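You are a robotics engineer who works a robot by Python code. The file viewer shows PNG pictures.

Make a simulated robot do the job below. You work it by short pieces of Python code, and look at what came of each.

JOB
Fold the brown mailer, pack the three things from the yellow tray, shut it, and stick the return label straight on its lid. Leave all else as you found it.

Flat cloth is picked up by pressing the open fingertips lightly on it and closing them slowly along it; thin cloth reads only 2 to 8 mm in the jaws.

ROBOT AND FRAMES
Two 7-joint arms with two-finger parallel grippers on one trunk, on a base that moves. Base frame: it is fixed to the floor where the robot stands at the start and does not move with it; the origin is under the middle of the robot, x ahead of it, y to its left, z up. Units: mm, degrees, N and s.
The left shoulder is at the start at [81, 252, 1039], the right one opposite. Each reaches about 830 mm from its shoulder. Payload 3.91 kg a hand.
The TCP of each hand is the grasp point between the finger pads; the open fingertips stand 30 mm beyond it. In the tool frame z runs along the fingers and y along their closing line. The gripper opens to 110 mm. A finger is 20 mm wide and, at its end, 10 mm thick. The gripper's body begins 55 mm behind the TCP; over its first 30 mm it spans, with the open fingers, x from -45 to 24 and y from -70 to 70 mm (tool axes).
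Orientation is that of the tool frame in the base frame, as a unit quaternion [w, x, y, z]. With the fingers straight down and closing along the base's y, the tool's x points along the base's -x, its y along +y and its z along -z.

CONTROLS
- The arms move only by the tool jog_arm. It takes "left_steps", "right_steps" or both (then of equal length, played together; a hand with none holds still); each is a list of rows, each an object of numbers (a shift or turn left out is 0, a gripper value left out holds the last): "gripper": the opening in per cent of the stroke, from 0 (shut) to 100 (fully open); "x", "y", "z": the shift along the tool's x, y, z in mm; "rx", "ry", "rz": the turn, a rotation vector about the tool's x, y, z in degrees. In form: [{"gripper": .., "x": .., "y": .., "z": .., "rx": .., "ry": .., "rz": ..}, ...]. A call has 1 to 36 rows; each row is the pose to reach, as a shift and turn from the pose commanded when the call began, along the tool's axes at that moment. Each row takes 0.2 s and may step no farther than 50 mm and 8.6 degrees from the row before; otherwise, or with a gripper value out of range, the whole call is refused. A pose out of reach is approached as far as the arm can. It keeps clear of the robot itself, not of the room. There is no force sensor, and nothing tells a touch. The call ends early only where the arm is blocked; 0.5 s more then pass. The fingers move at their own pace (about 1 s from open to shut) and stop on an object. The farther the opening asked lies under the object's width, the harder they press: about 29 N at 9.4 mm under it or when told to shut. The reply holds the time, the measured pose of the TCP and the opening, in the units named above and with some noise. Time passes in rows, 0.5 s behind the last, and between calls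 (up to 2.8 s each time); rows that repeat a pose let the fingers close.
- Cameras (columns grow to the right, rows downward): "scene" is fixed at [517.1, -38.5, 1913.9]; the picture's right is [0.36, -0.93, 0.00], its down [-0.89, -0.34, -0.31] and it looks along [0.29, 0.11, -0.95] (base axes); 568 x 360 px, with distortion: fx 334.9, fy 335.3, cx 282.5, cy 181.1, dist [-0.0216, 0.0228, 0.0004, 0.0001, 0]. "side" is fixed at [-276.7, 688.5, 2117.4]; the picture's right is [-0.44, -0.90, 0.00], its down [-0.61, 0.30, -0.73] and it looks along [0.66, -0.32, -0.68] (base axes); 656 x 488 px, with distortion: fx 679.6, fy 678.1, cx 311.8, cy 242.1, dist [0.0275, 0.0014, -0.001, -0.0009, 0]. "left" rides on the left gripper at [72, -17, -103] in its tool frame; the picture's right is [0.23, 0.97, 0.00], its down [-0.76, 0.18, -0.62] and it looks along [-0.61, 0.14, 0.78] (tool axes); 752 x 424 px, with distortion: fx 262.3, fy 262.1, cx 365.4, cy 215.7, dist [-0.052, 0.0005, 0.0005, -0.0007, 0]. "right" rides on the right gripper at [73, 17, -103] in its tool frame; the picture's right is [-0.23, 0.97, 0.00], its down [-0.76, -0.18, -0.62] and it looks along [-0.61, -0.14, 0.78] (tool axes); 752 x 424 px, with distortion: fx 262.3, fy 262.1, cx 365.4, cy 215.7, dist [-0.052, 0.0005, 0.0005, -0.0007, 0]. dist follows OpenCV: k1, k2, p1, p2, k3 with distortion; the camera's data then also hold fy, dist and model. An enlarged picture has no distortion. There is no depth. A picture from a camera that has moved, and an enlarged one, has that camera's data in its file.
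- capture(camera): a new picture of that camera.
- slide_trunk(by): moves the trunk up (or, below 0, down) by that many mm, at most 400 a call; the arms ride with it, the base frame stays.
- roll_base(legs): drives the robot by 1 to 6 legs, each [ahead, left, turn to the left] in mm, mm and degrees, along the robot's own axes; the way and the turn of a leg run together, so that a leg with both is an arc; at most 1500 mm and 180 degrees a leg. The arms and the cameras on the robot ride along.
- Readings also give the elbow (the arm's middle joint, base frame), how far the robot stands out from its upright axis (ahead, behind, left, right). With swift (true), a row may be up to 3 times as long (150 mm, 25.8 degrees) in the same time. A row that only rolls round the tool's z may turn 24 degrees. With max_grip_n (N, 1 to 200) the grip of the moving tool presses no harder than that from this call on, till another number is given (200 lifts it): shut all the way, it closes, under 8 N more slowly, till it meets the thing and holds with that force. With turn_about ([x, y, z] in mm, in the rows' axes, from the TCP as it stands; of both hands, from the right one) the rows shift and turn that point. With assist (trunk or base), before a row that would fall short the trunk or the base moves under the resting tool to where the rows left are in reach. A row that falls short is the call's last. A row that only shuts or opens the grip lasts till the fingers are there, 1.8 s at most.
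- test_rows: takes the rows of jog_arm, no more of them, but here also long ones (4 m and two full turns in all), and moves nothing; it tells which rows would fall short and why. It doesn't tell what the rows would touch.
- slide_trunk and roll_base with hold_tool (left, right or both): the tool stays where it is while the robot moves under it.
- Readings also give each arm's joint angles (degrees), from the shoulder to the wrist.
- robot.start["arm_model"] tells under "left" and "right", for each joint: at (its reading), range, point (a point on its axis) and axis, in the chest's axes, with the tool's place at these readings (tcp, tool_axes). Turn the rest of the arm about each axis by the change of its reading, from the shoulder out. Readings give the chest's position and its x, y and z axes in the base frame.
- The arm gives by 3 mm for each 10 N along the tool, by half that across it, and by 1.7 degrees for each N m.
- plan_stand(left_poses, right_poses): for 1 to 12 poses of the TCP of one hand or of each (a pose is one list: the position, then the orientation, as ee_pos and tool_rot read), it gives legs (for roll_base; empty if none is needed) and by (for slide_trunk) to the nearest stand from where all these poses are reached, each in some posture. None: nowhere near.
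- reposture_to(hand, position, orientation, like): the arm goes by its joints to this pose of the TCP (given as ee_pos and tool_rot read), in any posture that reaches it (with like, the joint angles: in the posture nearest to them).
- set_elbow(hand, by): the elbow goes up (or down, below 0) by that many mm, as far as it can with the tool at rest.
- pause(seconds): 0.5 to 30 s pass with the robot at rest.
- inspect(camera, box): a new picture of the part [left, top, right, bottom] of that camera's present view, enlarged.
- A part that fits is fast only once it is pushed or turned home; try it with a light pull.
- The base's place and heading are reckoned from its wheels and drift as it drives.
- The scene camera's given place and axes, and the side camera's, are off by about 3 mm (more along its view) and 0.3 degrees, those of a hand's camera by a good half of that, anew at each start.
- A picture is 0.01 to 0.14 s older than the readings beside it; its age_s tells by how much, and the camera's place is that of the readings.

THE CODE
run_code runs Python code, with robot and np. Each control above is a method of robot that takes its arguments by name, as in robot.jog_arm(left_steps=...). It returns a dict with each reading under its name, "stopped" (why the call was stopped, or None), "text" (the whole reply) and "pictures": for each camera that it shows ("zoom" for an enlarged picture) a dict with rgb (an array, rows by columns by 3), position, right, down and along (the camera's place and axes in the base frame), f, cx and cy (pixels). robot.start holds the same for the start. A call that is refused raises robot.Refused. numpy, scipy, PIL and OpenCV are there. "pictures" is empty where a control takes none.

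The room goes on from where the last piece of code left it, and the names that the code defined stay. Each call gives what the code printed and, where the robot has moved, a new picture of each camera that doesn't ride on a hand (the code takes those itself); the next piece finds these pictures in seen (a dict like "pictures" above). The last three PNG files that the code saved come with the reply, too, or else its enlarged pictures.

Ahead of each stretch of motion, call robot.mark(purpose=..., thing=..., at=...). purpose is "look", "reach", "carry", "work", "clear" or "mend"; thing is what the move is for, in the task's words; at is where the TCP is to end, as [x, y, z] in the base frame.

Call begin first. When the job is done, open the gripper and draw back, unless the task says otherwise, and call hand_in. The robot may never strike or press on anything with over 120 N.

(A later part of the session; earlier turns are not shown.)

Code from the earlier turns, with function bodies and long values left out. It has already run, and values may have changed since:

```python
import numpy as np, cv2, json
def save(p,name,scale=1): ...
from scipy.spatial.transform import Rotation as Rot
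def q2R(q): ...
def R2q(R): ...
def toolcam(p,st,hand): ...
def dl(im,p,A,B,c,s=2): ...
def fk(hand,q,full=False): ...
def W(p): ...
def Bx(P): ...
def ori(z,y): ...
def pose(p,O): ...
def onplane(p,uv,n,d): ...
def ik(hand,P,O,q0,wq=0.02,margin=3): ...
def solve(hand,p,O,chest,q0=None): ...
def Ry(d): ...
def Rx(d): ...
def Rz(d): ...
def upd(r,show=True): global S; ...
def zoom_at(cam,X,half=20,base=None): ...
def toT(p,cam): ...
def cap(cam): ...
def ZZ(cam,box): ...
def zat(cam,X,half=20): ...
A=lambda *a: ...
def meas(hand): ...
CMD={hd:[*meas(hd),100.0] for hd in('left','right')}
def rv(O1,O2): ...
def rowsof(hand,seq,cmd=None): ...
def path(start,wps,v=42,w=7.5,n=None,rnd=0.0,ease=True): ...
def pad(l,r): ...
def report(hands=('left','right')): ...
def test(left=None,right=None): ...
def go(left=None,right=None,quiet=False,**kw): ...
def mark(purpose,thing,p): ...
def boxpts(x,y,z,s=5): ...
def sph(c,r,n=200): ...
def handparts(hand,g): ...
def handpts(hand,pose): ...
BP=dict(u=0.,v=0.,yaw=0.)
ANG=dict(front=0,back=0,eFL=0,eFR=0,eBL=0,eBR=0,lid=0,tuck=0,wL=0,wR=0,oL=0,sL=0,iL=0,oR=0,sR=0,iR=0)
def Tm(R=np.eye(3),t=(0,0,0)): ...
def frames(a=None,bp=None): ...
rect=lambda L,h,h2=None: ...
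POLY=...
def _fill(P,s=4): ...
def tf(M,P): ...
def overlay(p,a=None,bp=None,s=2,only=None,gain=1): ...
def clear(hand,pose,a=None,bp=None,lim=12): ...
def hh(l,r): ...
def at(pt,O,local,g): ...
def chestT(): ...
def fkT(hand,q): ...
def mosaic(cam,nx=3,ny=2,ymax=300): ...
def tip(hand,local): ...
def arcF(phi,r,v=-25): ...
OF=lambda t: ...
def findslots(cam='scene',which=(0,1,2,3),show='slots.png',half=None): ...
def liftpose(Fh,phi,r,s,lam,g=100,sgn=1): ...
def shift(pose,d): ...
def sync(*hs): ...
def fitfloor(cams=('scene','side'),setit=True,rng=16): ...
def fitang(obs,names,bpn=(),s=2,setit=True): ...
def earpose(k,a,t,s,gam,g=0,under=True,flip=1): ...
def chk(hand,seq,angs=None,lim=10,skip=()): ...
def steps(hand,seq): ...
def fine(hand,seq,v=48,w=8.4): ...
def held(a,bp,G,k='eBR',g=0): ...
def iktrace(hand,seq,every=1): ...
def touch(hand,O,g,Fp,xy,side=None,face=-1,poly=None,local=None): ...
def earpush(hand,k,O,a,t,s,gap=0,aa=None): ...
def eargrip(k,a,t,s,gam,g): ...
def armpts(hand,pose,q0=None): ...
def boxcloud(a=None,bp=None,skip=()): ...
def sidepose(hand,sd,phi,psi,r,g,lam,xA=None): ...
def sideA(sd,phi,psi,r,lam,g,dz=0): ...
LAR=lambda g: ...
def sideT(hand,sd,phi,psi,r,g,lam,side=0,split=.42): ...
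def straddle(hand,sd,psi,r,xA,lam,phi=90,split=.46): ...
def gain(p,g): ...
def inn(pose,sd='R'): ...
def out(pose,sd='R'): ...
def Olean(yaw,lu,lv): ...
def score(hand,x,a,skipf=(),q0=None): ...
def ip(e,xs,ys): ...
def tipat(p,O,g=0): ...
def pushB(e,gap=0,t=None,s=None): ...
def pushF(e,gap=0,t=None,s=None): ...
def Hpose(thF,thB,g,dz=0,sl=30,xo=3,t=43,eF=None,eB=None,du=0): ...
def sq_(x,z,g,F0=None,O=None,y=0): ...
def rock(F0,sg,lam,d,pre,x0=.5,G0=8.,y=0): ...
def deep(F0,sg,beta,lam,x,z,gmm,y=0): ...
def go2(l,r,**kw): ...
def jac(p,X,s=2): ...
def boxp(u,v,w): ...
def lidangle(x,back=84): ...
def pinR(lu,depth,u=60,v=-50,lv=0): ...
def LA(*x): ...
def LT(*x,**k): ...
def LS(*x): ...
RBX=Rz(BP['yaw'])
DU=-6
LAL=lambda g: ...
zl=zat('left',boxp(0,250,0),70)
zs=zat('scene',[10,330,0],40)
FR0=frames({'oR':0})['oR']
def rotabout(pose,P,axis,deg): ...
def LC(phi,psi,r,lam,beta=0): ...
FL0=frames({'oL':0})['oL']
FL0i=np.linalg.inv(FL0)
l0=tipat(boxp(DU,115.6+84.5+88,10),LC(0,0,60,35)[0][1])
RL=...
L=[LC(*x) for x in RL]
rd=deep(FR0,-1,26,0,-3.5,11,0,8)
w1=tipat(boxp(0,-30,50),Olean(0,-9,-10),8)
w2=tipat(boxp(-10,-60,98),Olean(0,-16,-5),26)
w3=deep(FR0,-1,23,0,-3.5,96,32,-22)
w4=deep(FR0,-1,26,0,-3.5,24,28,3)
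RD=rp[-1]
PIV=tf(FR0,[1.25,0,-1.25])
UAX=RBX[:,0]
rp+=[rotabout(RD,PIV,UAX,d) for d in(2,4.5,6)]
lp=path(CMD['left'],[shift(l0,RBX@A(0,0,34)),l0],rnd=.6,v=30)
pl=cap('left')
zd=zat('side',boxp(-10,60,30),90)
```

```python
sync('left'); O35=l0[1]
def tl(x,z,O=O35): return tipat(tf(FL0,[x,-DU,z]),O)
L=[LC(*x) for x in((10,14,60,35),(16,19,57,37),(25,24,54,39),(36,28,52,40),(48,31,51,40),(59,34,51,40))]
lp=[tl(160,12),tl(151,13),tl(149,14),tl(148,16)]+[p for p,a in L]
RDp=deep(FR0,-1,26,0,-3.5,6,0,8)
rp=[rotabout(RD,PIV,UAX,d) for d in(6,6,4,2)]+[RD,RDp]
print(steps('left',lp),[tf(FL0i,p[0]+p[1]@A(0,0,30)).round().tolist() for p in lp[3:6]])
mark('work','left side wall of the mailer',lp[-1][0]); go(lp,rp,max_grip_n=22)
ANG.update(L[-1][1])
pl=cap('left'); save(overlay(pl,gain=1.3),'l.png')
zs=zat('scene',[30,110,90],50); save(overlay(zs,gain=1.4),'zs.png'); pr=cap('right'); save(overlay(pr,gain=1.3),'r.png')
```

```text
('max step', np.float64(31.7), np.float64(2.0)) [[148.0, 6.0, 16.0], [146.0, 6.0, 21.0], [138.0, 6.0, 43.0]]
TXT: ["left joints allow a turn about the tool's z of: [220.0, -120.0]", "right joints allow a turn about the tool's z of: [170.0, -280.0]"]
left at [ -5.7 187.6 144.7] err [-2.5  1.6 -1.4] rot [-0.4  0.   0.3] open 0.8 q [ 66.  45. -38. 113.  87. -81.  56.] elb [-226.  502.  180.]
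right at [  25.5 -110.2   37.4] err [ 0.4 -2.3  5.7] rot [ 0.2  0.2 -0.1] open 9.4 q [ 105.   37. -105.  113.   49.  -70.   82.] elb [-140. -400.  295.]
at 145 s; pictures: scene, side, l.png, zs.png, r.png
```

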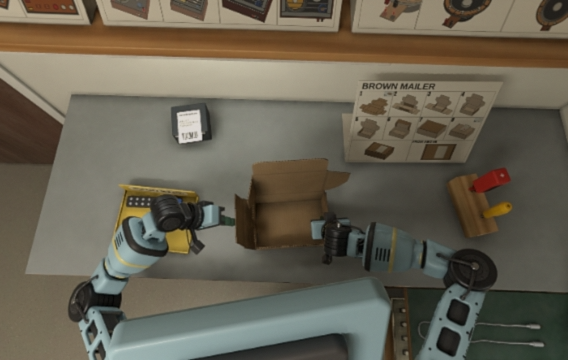

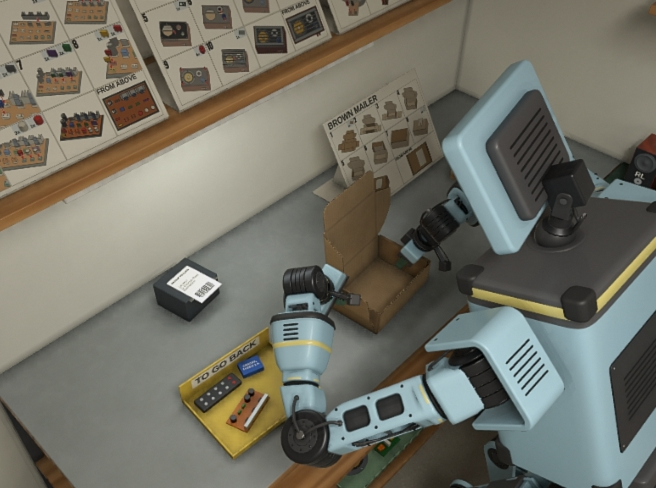

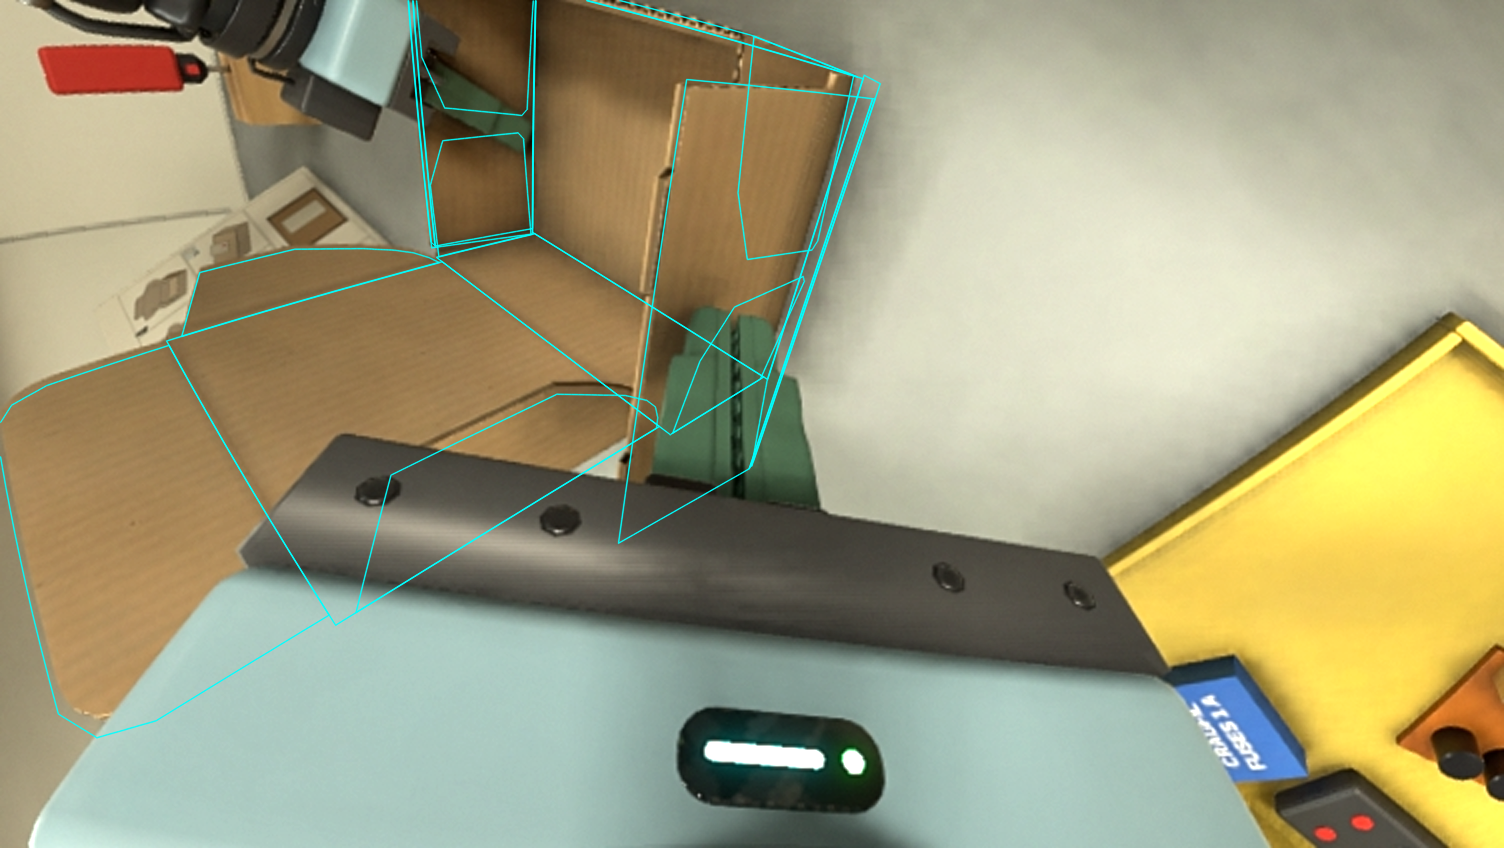

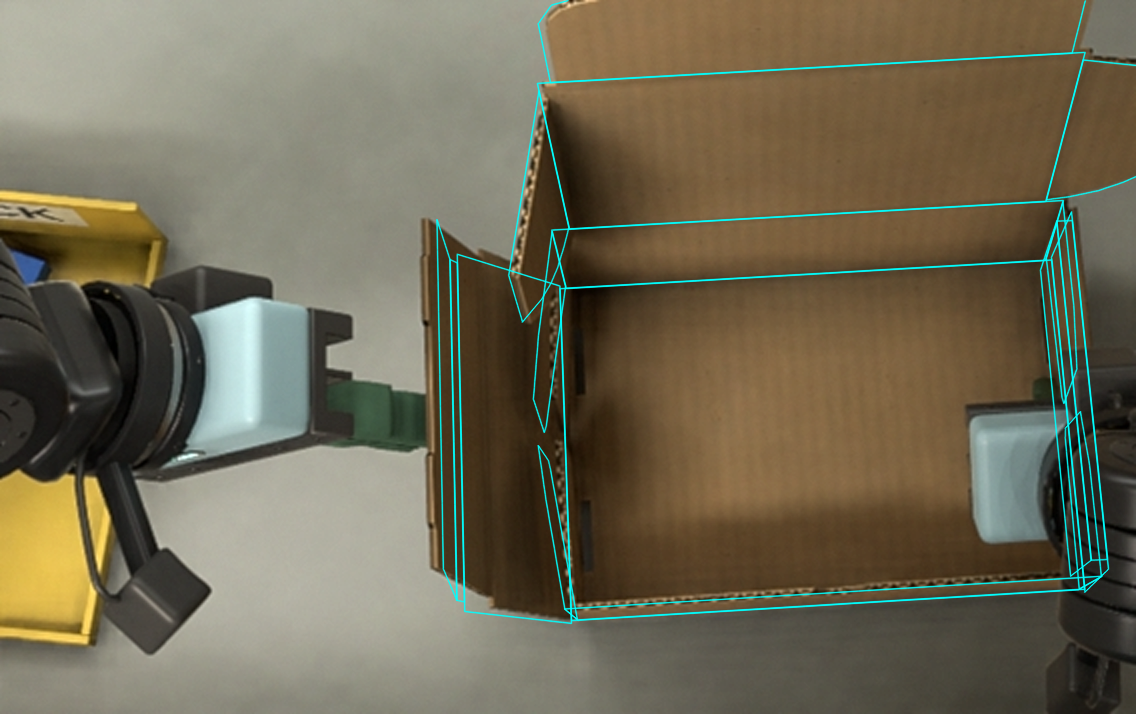

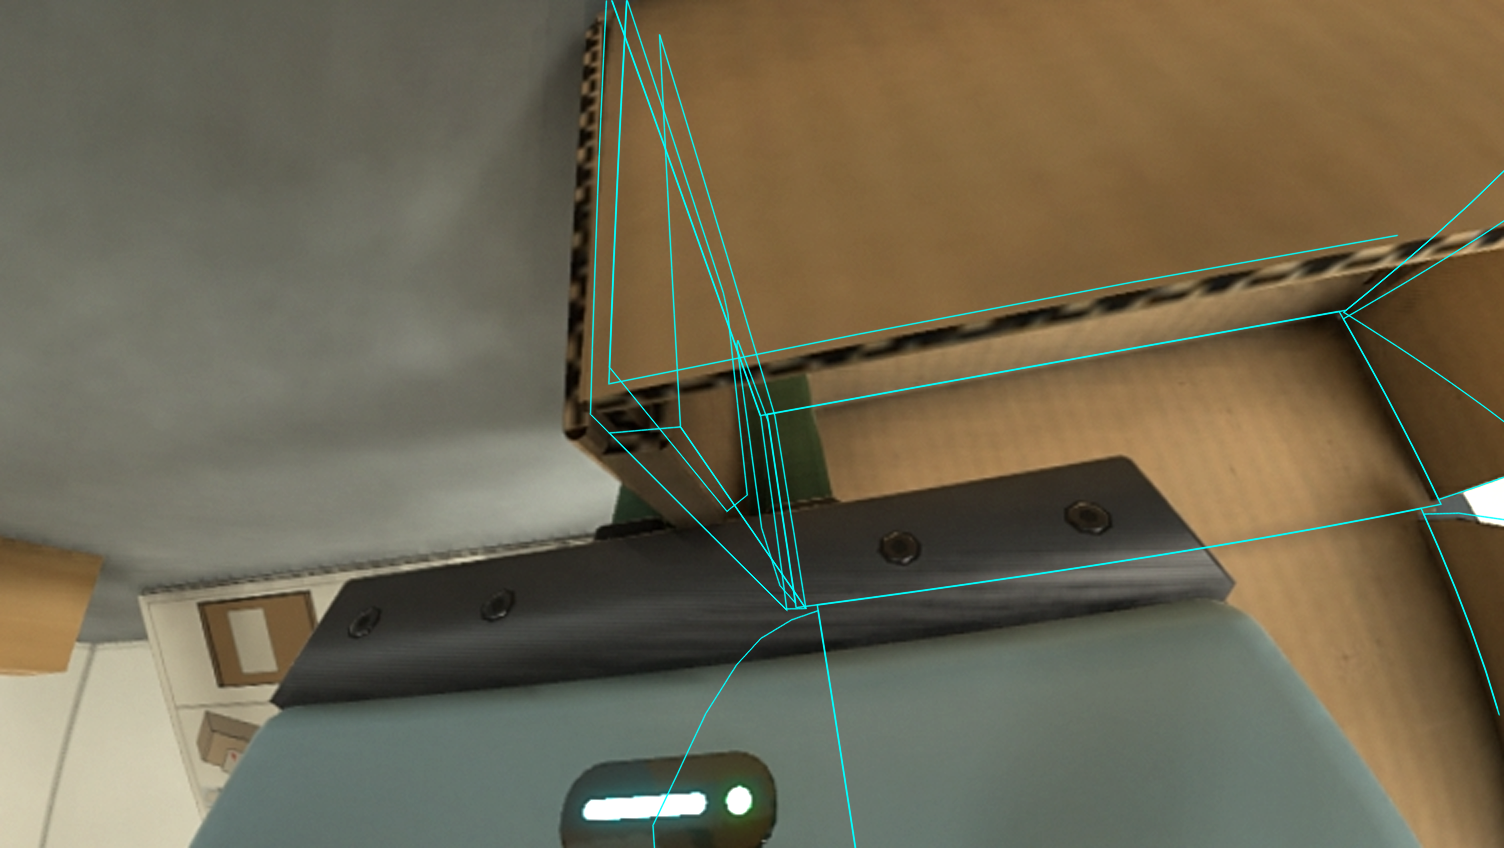

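```python
ANG.update(sL=5,iL=10)
fitang([(zs,(480,250),'oL',(77.5,-78,0)),(zs,(492,607),'oL',(77.5,78,0)),(zs,(429,219),'iL',(74,-71,0)),(zs,(437,568),'iL',(74,71,0)),(zs,(573,607),'front',(76.7,-112.7,0)),(zs,(1074,209),'oR',(77.5,78,0)),(zs,(541,86),'lid',(149.7,105,0)),(zs,(1090,51),'lid',(149.7,-105,0))],['oL','iL','lid'],('u','v','yaw'))
RBX=Rz(BP['yaw']); FL0=frames({'oL':0})['oL']; FL0i=np.linalg.inv(FL0)
ANG.update(eFL=87,eBL=86)
sync('left'); m=tuple(CMD['left'])
print('tip',tf(FL0i,m[0]+m[1]@A(0,0,30)).round(1),'corner on inner',tf(np.linalg.inv(frames()['iL']),m[0]+m[1]@A(0,-10,30)).round(1))
RL=[(76,19,52,39,0),(84,25,51,37,2),(89,33,50,34,5),(90,44,49,30,8),(90,55,48,26,11),(90,66,47,22,13),(90,77,46,18,14),(90,87,45,14,14)]
L=[LC(*x) for x in RL]
for x,(p,a) in zip(RL,L): print(x,tf(FL0i,p[0]+p[1]@A(0,0,30)).round(),tf(np.linalg.inv(frames(a)['iL']),p[0]+p[1]@A(0,-10,30)).round(),{k:v for k,v in clear('left',p,a,lim=14).items() if k!='fing:iL'})
```

```text
{'oL': 66.5, 'iL': 10.8, 'lid': -0.4, 'u': 20.8, 'v': 1.8, 'yaw': 5.7} res mm [ 0.2  0.  -0.1  0.6 -0.2 -0.6  0.1  0.1 -0.6  0.4  0.5 -0.6  0.3 -0.  -0.2  0.1]
tip [ 52.8   7.9 122.8] corner on inner [52.7  8.  -4.8]
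(76, 19, 52, 39, 0) [ 24.   6. 135.] [59.  6. -1.] {}
(84, 25, 51, 37, 2) [ -2.   6. 135.] [59.  6. -1.] {}
(89, 33, 50, 34, 5) [-21.   6. 130.] [59.  6. -2.] {}
(90, 44, 49, 30, 8) [-32.   6. 123.] [59.  7. -2.] {}
(90, 55, 48, 26, 11) [-39.   6. 115.] [58.  7. -3.] {}
(90, 66, 47, 22, 13) [-44.   6. 107.] [57.  7. -3.] {'body:wL': 13.0}
(90, 77, 46, 18, 14) [-47.   6.  98.] [56.  7. -5.] {'body:wL': 13.9}
(90, 87, 45, 14, 14) [-48.   6.  92.] [55.  7. -7.] {}
at 145 s; pictures: none, as the robot has not moved
```

```python
RL=[(76,19,46,39,0),(84,25,45,37,2),(89,33,44.5,34,5),(90,44,44,30,8),(90,55,44,26,11),(90,65,44,22,13)]
L=[LC(*x) for x in RL]; lp=[p for p,a in L]; print(steps('left',lp))
mark('work','left inner wall of the mailer',lp[-1][0]); go(lp,None); report(['right'])
ANG.update(L[-1][1]); ANG.update(eFL=90,eBL=90,wL=150)
pl=cap('left'); save(overlay(pl,gain=1.3),'l.png')
zs=zat('scene',[30,60,90],50); save(overlay(zs,gain=1.4),'zs.png'); zd=zat('side',[40,80,110],64); save(overlay(zd,gain=1.3),'zd.png')
```

```text
('max step', np.float64(29.6), np.float64(5.0))
TXT: ["left joints allow a turn about the tool's z of: [260.0, -120.0]"]
left at [  1.9  84.5 134.2] err [ 1.9 -1.8  2.2] rot [ 0.2 -0.3  0. ] open 0.4 q [ 78.  28. -56. 115.  59. -91.  74.] elb [-155.  412.  184.]
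right at [  25.5 -109.9   37.4] err [ 0.4 -2.   5.7] rot [ 0.3 -0.  -0.3] open 9.4 q [ 105.   37. -105.  113.   49.  -70.   82.] elb [-140. -400.  295.]
at 147 s; pictures: scene, side, l.png, zs.png, zd.png
```

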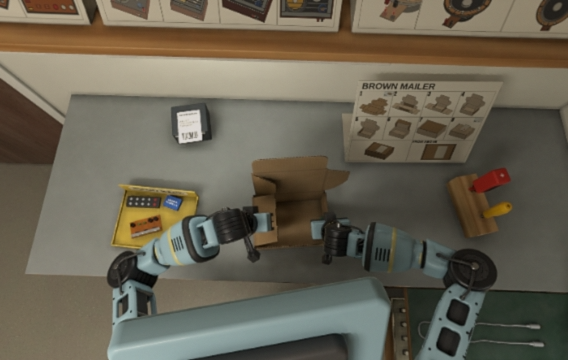

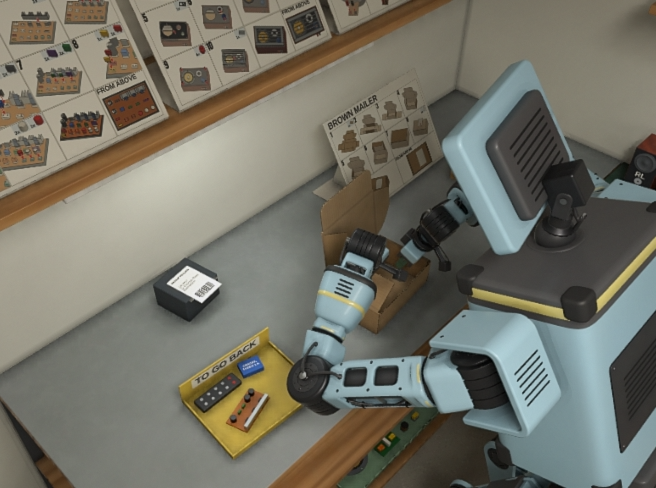

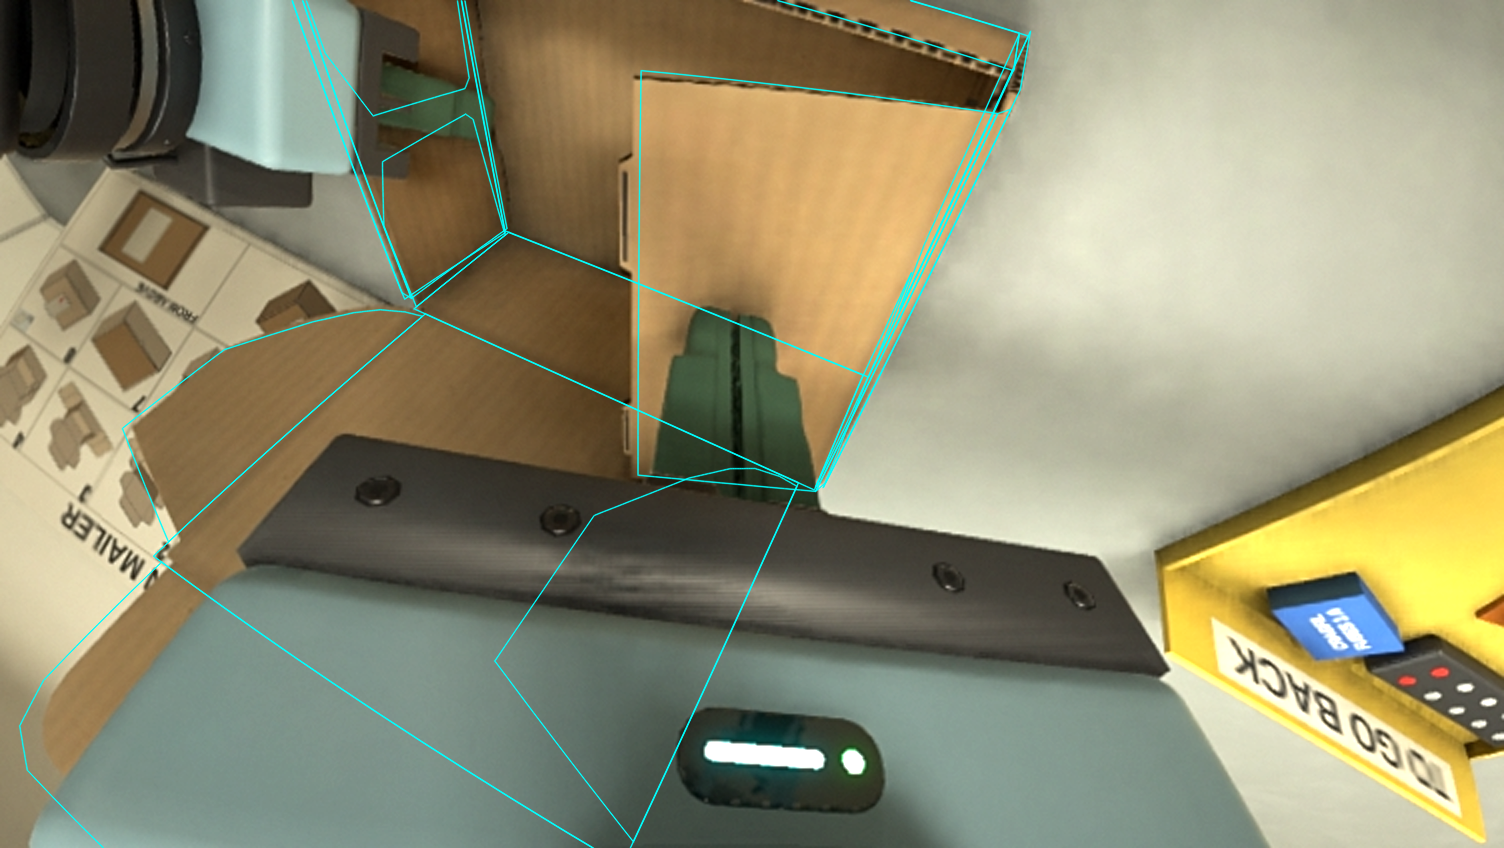

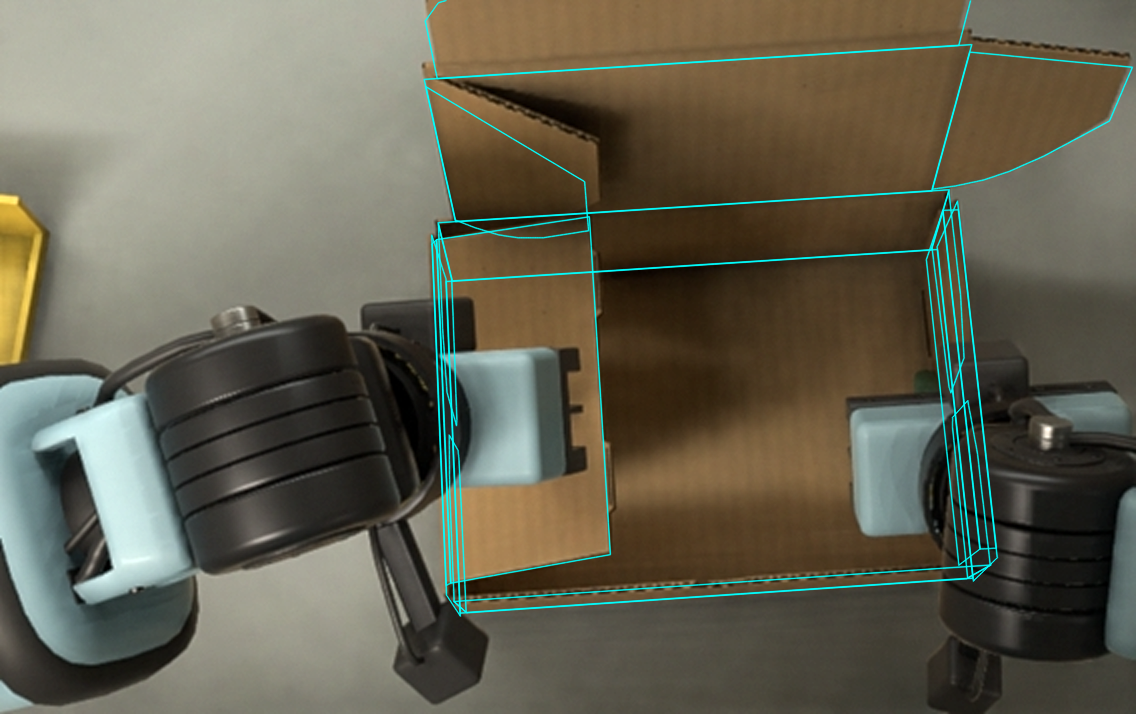

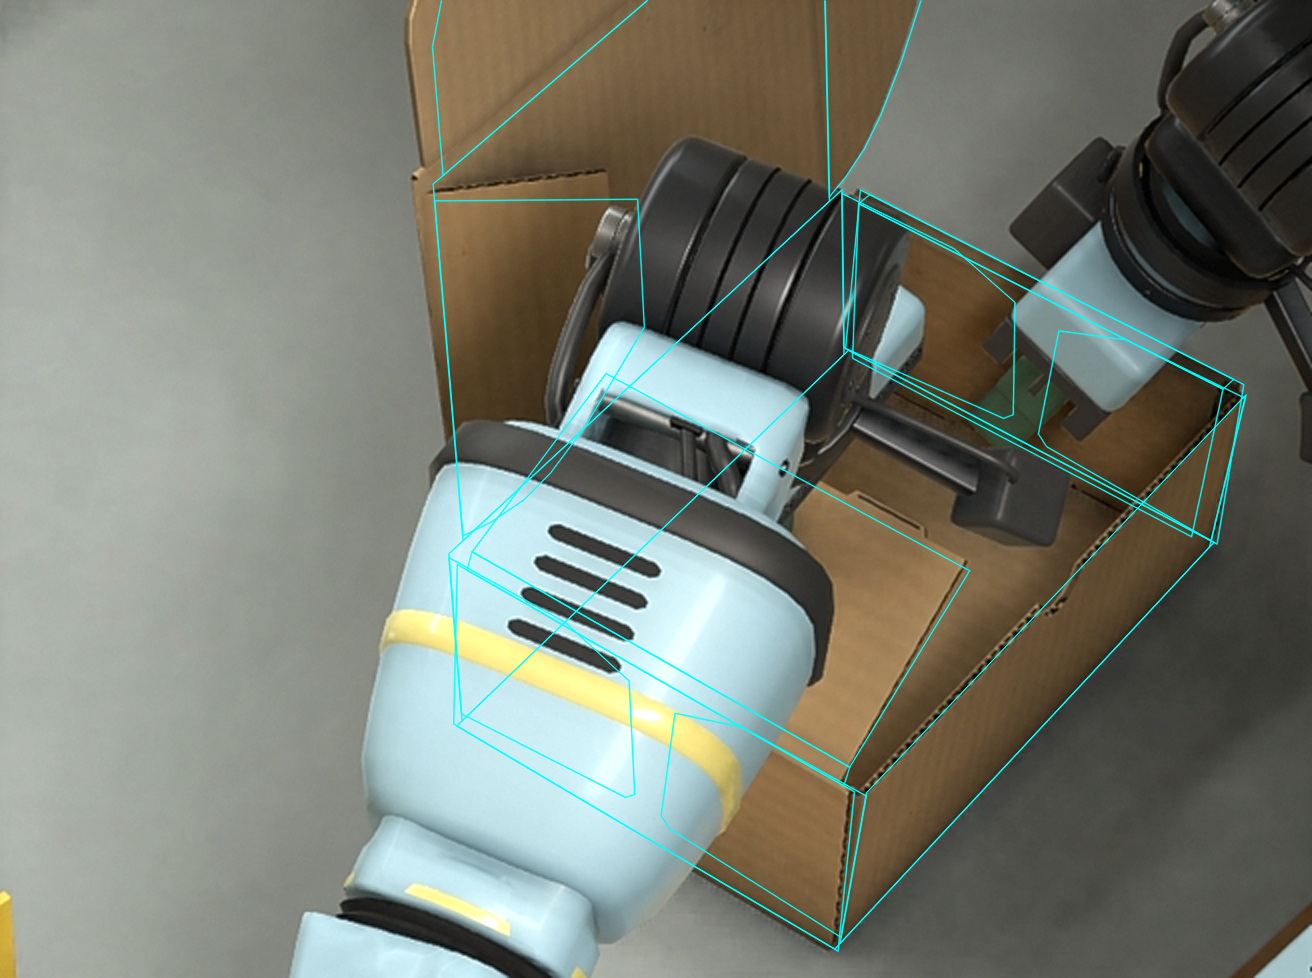

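```python
def LI(psi,r,g,lam,beta,phi=90,split=.32):
    a={'oL':phi,'sL':psi*split,'iL':psi*(1-split)}; F_=frames(a)['iL']; l=np.radians(lam)
    O=RBX@Ry(-beta)@RBX.T@FL0[:3,:3]@ori([-np.sin(l),0,-np.cos(l)],A(np.cos(l),0,-np.sin(l)))
    return touch('left',O,g,F_,(r,-DU),side=-1,poly=POLY['iL']),a
def LS(psi,r,xA,lam,beta):
    g=40
    for it in range(5):
        x,a=LI(psi,r,g,lam,beta); g+=(xA-tf(FL0i,out(x,'L'))[0])/1.1/np.cos(np.radians(lam))
    return LI(psi,r,max(g,0),lam,beta)
sync('left'); CMD['left'][2]=0
print('now',tf(np.linalg.inv(frames()['iL']),tip('left',[0,0,30])).round(1))
LL=[LI(72,44,0,15,14),LI(77,44,0,8,14)]+[LI(78,44,g,4,14) for g in(14,28,42,55)]
LL+=[LS(*x) for x in((86,44,14,7,15),(96,43.5,11,10,16),(106,43,7,11,17),(116,43,4.5,10,18),(126,43,3.5,8.5,19),(136,43,3.5,6.5,20),(146,43,3.5,4.5,21),(155,43,3.5,2.5,22),(162,43,3.5,1,22))]
for x,a in LL: print(round(a['sL']+a['iL']),round(x[2]*1.1),'in',tf(FL0i,inn(x,'L')).round(1),'out',tf(FL0i,out(x,'L')).round(1),{k:v for k,v in clear('left',x,{**a,'wL':85},lim=12).items() if not k.startswith('fing') or k[5:] not in('iL','eFL','eBL')})
gs=[0]+[x[2] for x,a in LL]
lp=[(x[0],x[1],(g+x[2])/2) for (x,a),g in zip(LL,gs)]+[LL[-1][0]]
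print(steps('left',lp),hh(lp,None).min()); iktrace('left',lp,5)
```

```text
now [46.8  4.2 -5.1]
72 0 in [-43.3   6.  101.5] out [-43.3   6.  101.5] {}
77 0 in [-44.8   6.   98.2] out [-44.8   6.   98.2] {}
78 15 in [-44.9   6.   97.9] out [-29.6   5.7  96.9] {}
78 31 in [-44.9   6.   97.9] out [-14.2   5.5  95.8] {'fing:sL': 9.0}
78 46 in [-44.9   6.   97.9] out [ 1.1  5.2 94.8] {'fing:sL': 9.5}
78 61 in [-44.9   6.   97.9] out [15.4  5.  93.8] {}
86 61 in [-46.9   6.   90.6] out [14.   4.1 83.4] {}
96 59 in [-47.3   6.   82.9] out [11.   3.2 73.1] {'fing:oL': 11.0, 'fing:sL': 11.1}
106 54 in [-46.4   6.   75.4] out [ 7.   3.  65.4] {'fing:oL': 7.0, 'fing:sL': 8.8}
116 50 in [-44.6   6.   67.9] out [ 4.5  3.3 59.6] {'fing:oL': 4.7, 'fing:sL': 7.2}
126 46 in [-41.6   6.   60.7] out [ 3.5  3.8 54.3] {'fing:oL': 3.5, 'fing:sL': 6.6}
136 41 in [-37.3   6.   54.2] out [ 3.5  4.4 49.8] {'fing:oL': 3.5, 'fing:sL': 6.5}
146 35 in [-31.8   6.   48.5] out [ 3.5  5.  45.9] {'fing:oL': 3.6, 'fing:sL': 6.0}
155 30 in [-26.1   6.   44.3] out [ 3.5  5.5 43.1] {'fing:oL': 3.5, 'fing:sL': 5.1}
162 25 in [-21.1   6.   41.7] out [ 3.5  5.8 41.3] {'fing:oL': 3.6, 'fing:sL': 4.2}
('max step', np.float64(9.4), np.float64(7.2)) 94.0
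   0 [ 88.  28. -68. 114.  61. -91.  81.] 0.0 [-134.  409.  223.]
   5 [109.  29. -92. 113.  71. -84.  90.] 0.0 [-111.  413.  323.]
   10 [103.  31. -93. 116.  59. -78.  92.] 0.0 [-121.  425.  290.]
   15 [104.  28. -98. 115.  55. -84.  97.] 0.0 [-112.  406.  293.]
at 147 s; pictures: none, as the robot has not moved
```

```python
mark('work','left inner wall of the mailer',LL[7][0][0]); go(lp[:8],None)
ANG.update(LL[7][1]); ANG.update(wL=82)
pl=cap('left'); save(overlay(pl,gain=1.3),'l.png')
zs=zat('scene',[30,60,90],50); save(overlay(zs,gain=1.4),'zs.png'); zl=zat('left',tf(frames()['sL'],(3,74,0)),40); save(gain(zl,1.6),'zl.png',2)
```

```text
TXT: ["left joints allow a turn about the tool's z of: [270.0, -110.0]"]
left at [ -3.1 102.1 105.9] err [-1.  -0.6  0.7] rot [-0.2  0.1 -0.1] open 60.8 q [ 85.  29. -68. 115.  55. -94.  80.] elb [-141.  415.  213.]
at 149 s; pictures: scene, side, l.png, zs.png, zl.png
```

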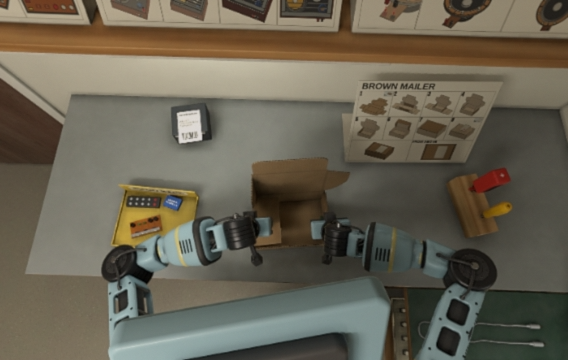

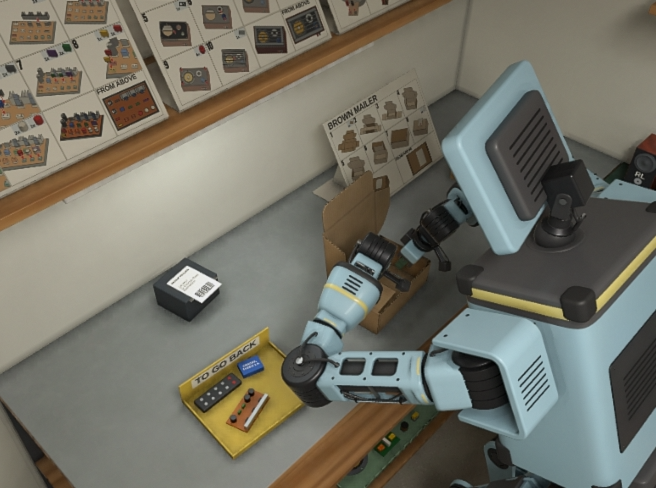

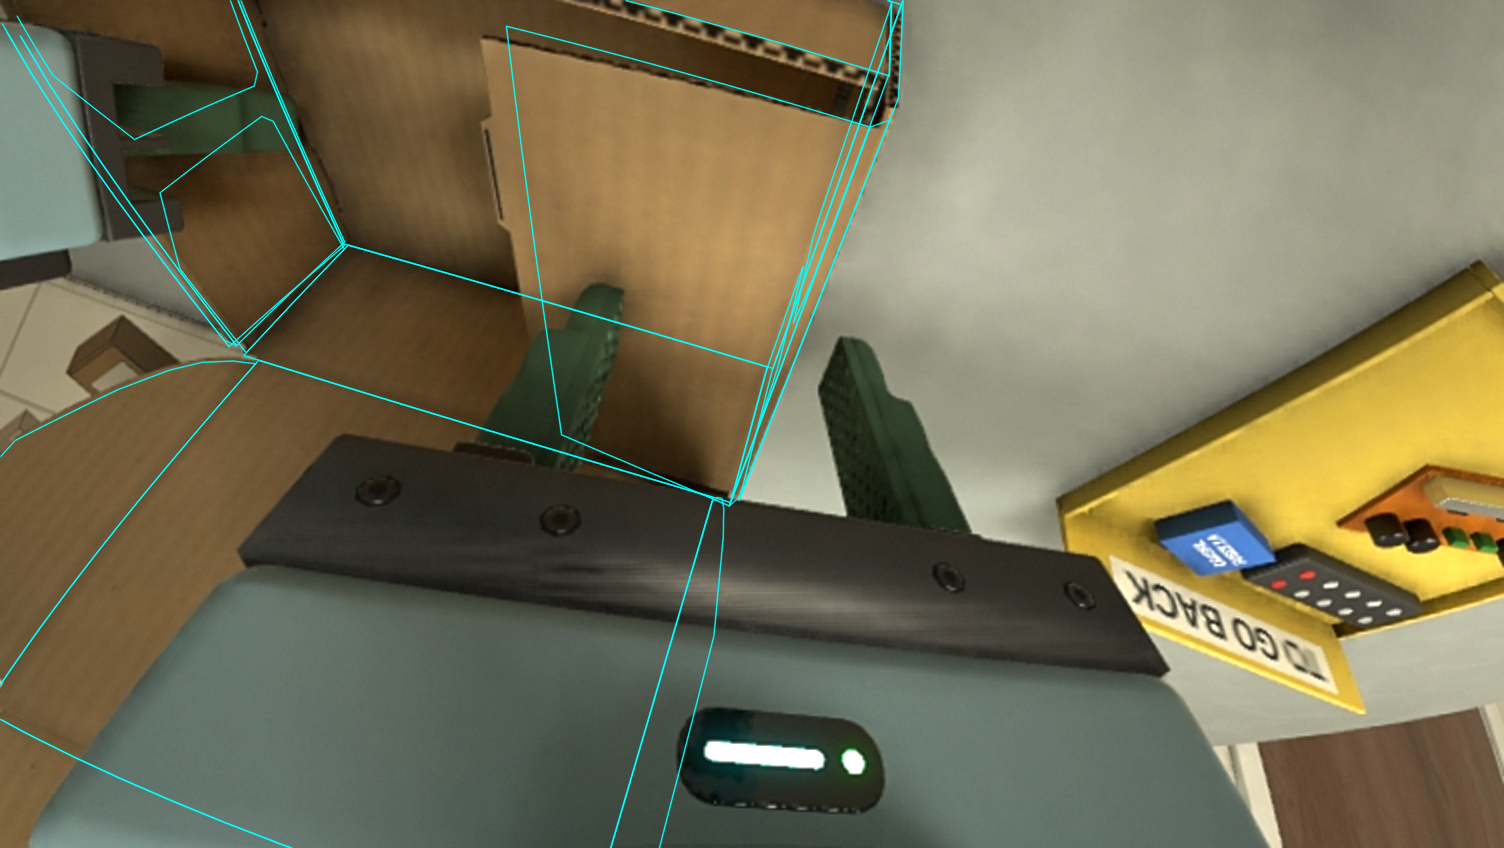

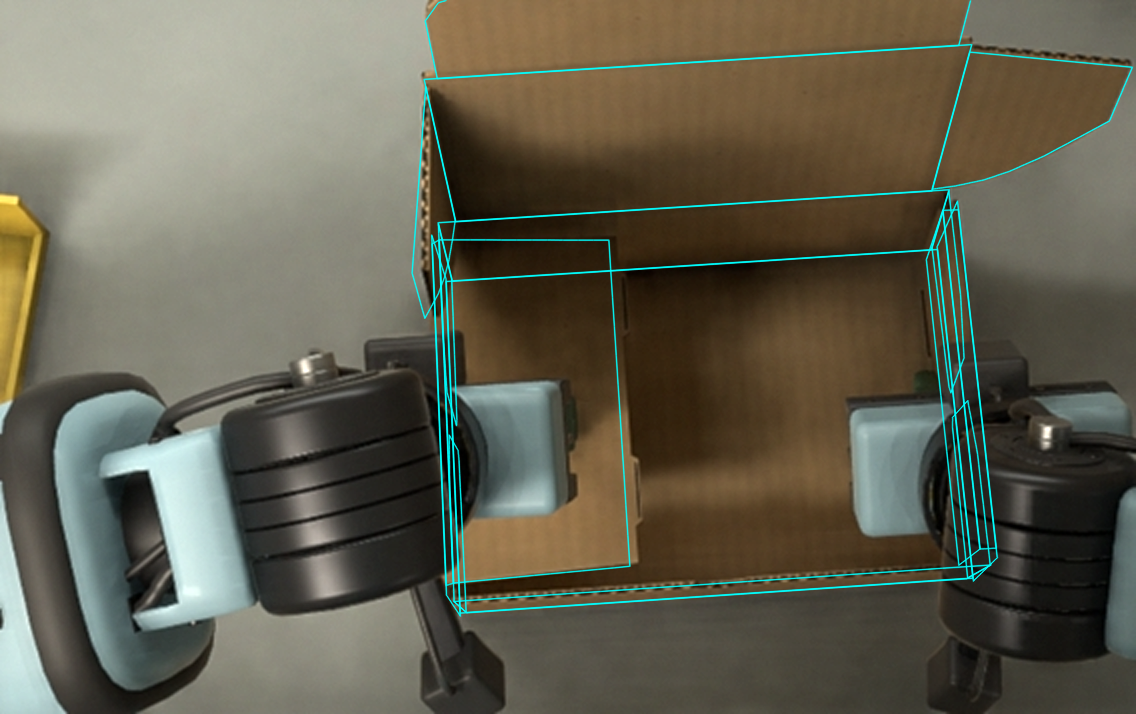

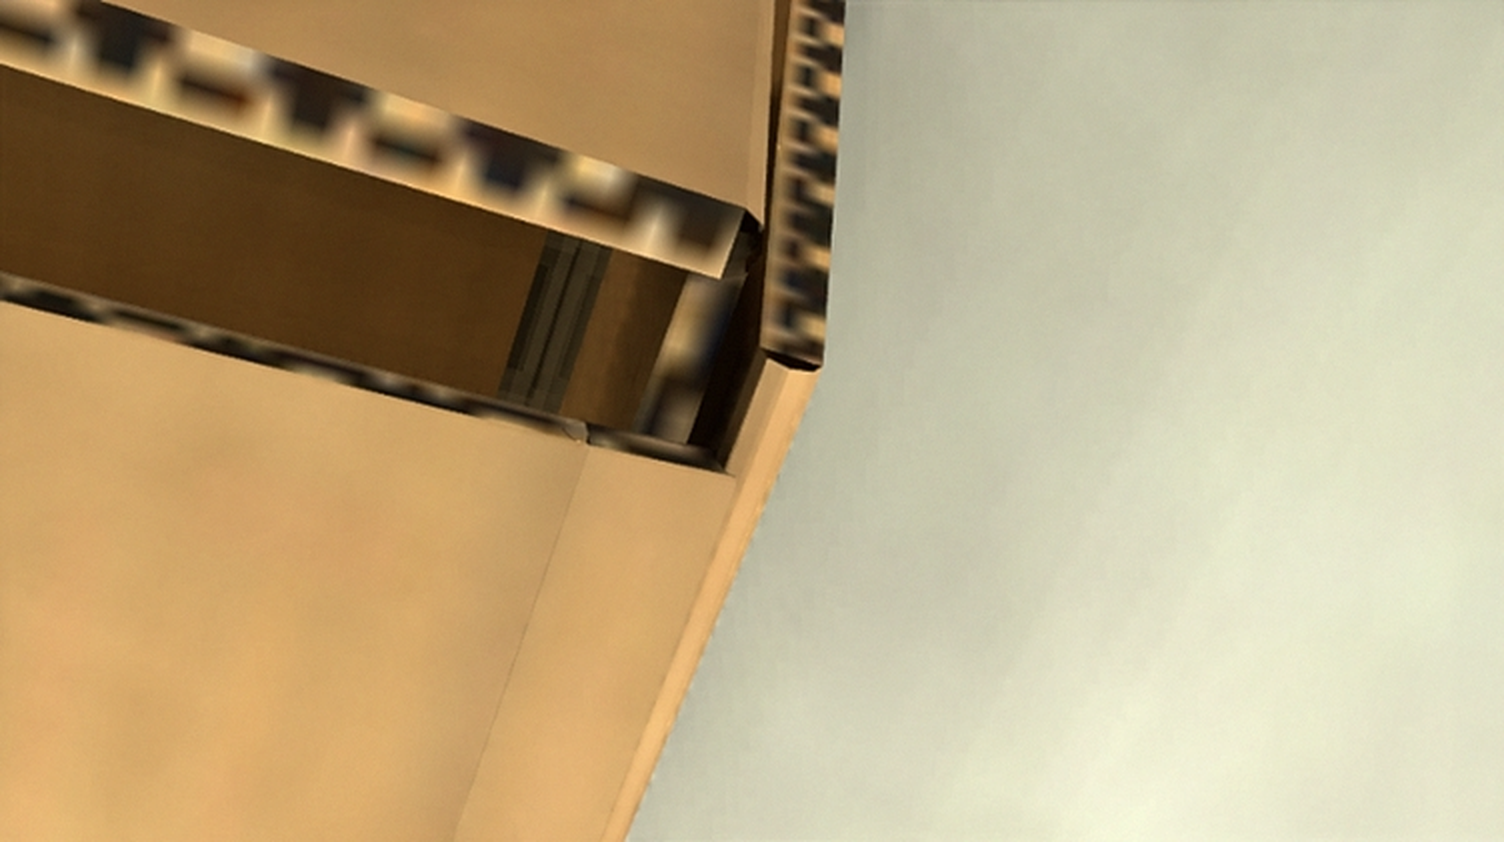

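```python
mark('work','left inner wall of the mailer',lp[-1][0]); go(lp[8:],None); report(['right'])
ANG.update(LL[-1][1]); ANG.update(wL=87,sL=85,iL=77)
pl=cap('left'); save(overlay(pl,gain=1.3),'l.png')
zl=zat('left',tf(frames()['sL'],(3,74,0)),40); save(gain(zl,1.6),'zl.png',2)
zr=zat('right',tf(frames()['iL'],(60,-20,0)),40); save(gain(zr,1.8),'zr.png',2)
```

```text
TXT: ["left joints allow a turn about the tool's z of: [290.0, -110.0]"]
left at [ -8.  106.8  67.4] err [-1.  -0.  -0.6] rot [ 0.1  0.1 -0.2] open 25.2 q [ 83.  27. -75. 115.  44. -99.  85.] elb [-144.  401.  195.]
right at [  25.4 -109.3   38.3] err [ 0.3 -1.5  6.6] rot [ 0.3 -0.  -0.3] open 9.4 q [ 105.   37. -105.  114.   49.  -70.   82.] elb [-141. -401.  296.]
at 152 s; pictures: scene, side, l.png, zl.png, zr.png
```

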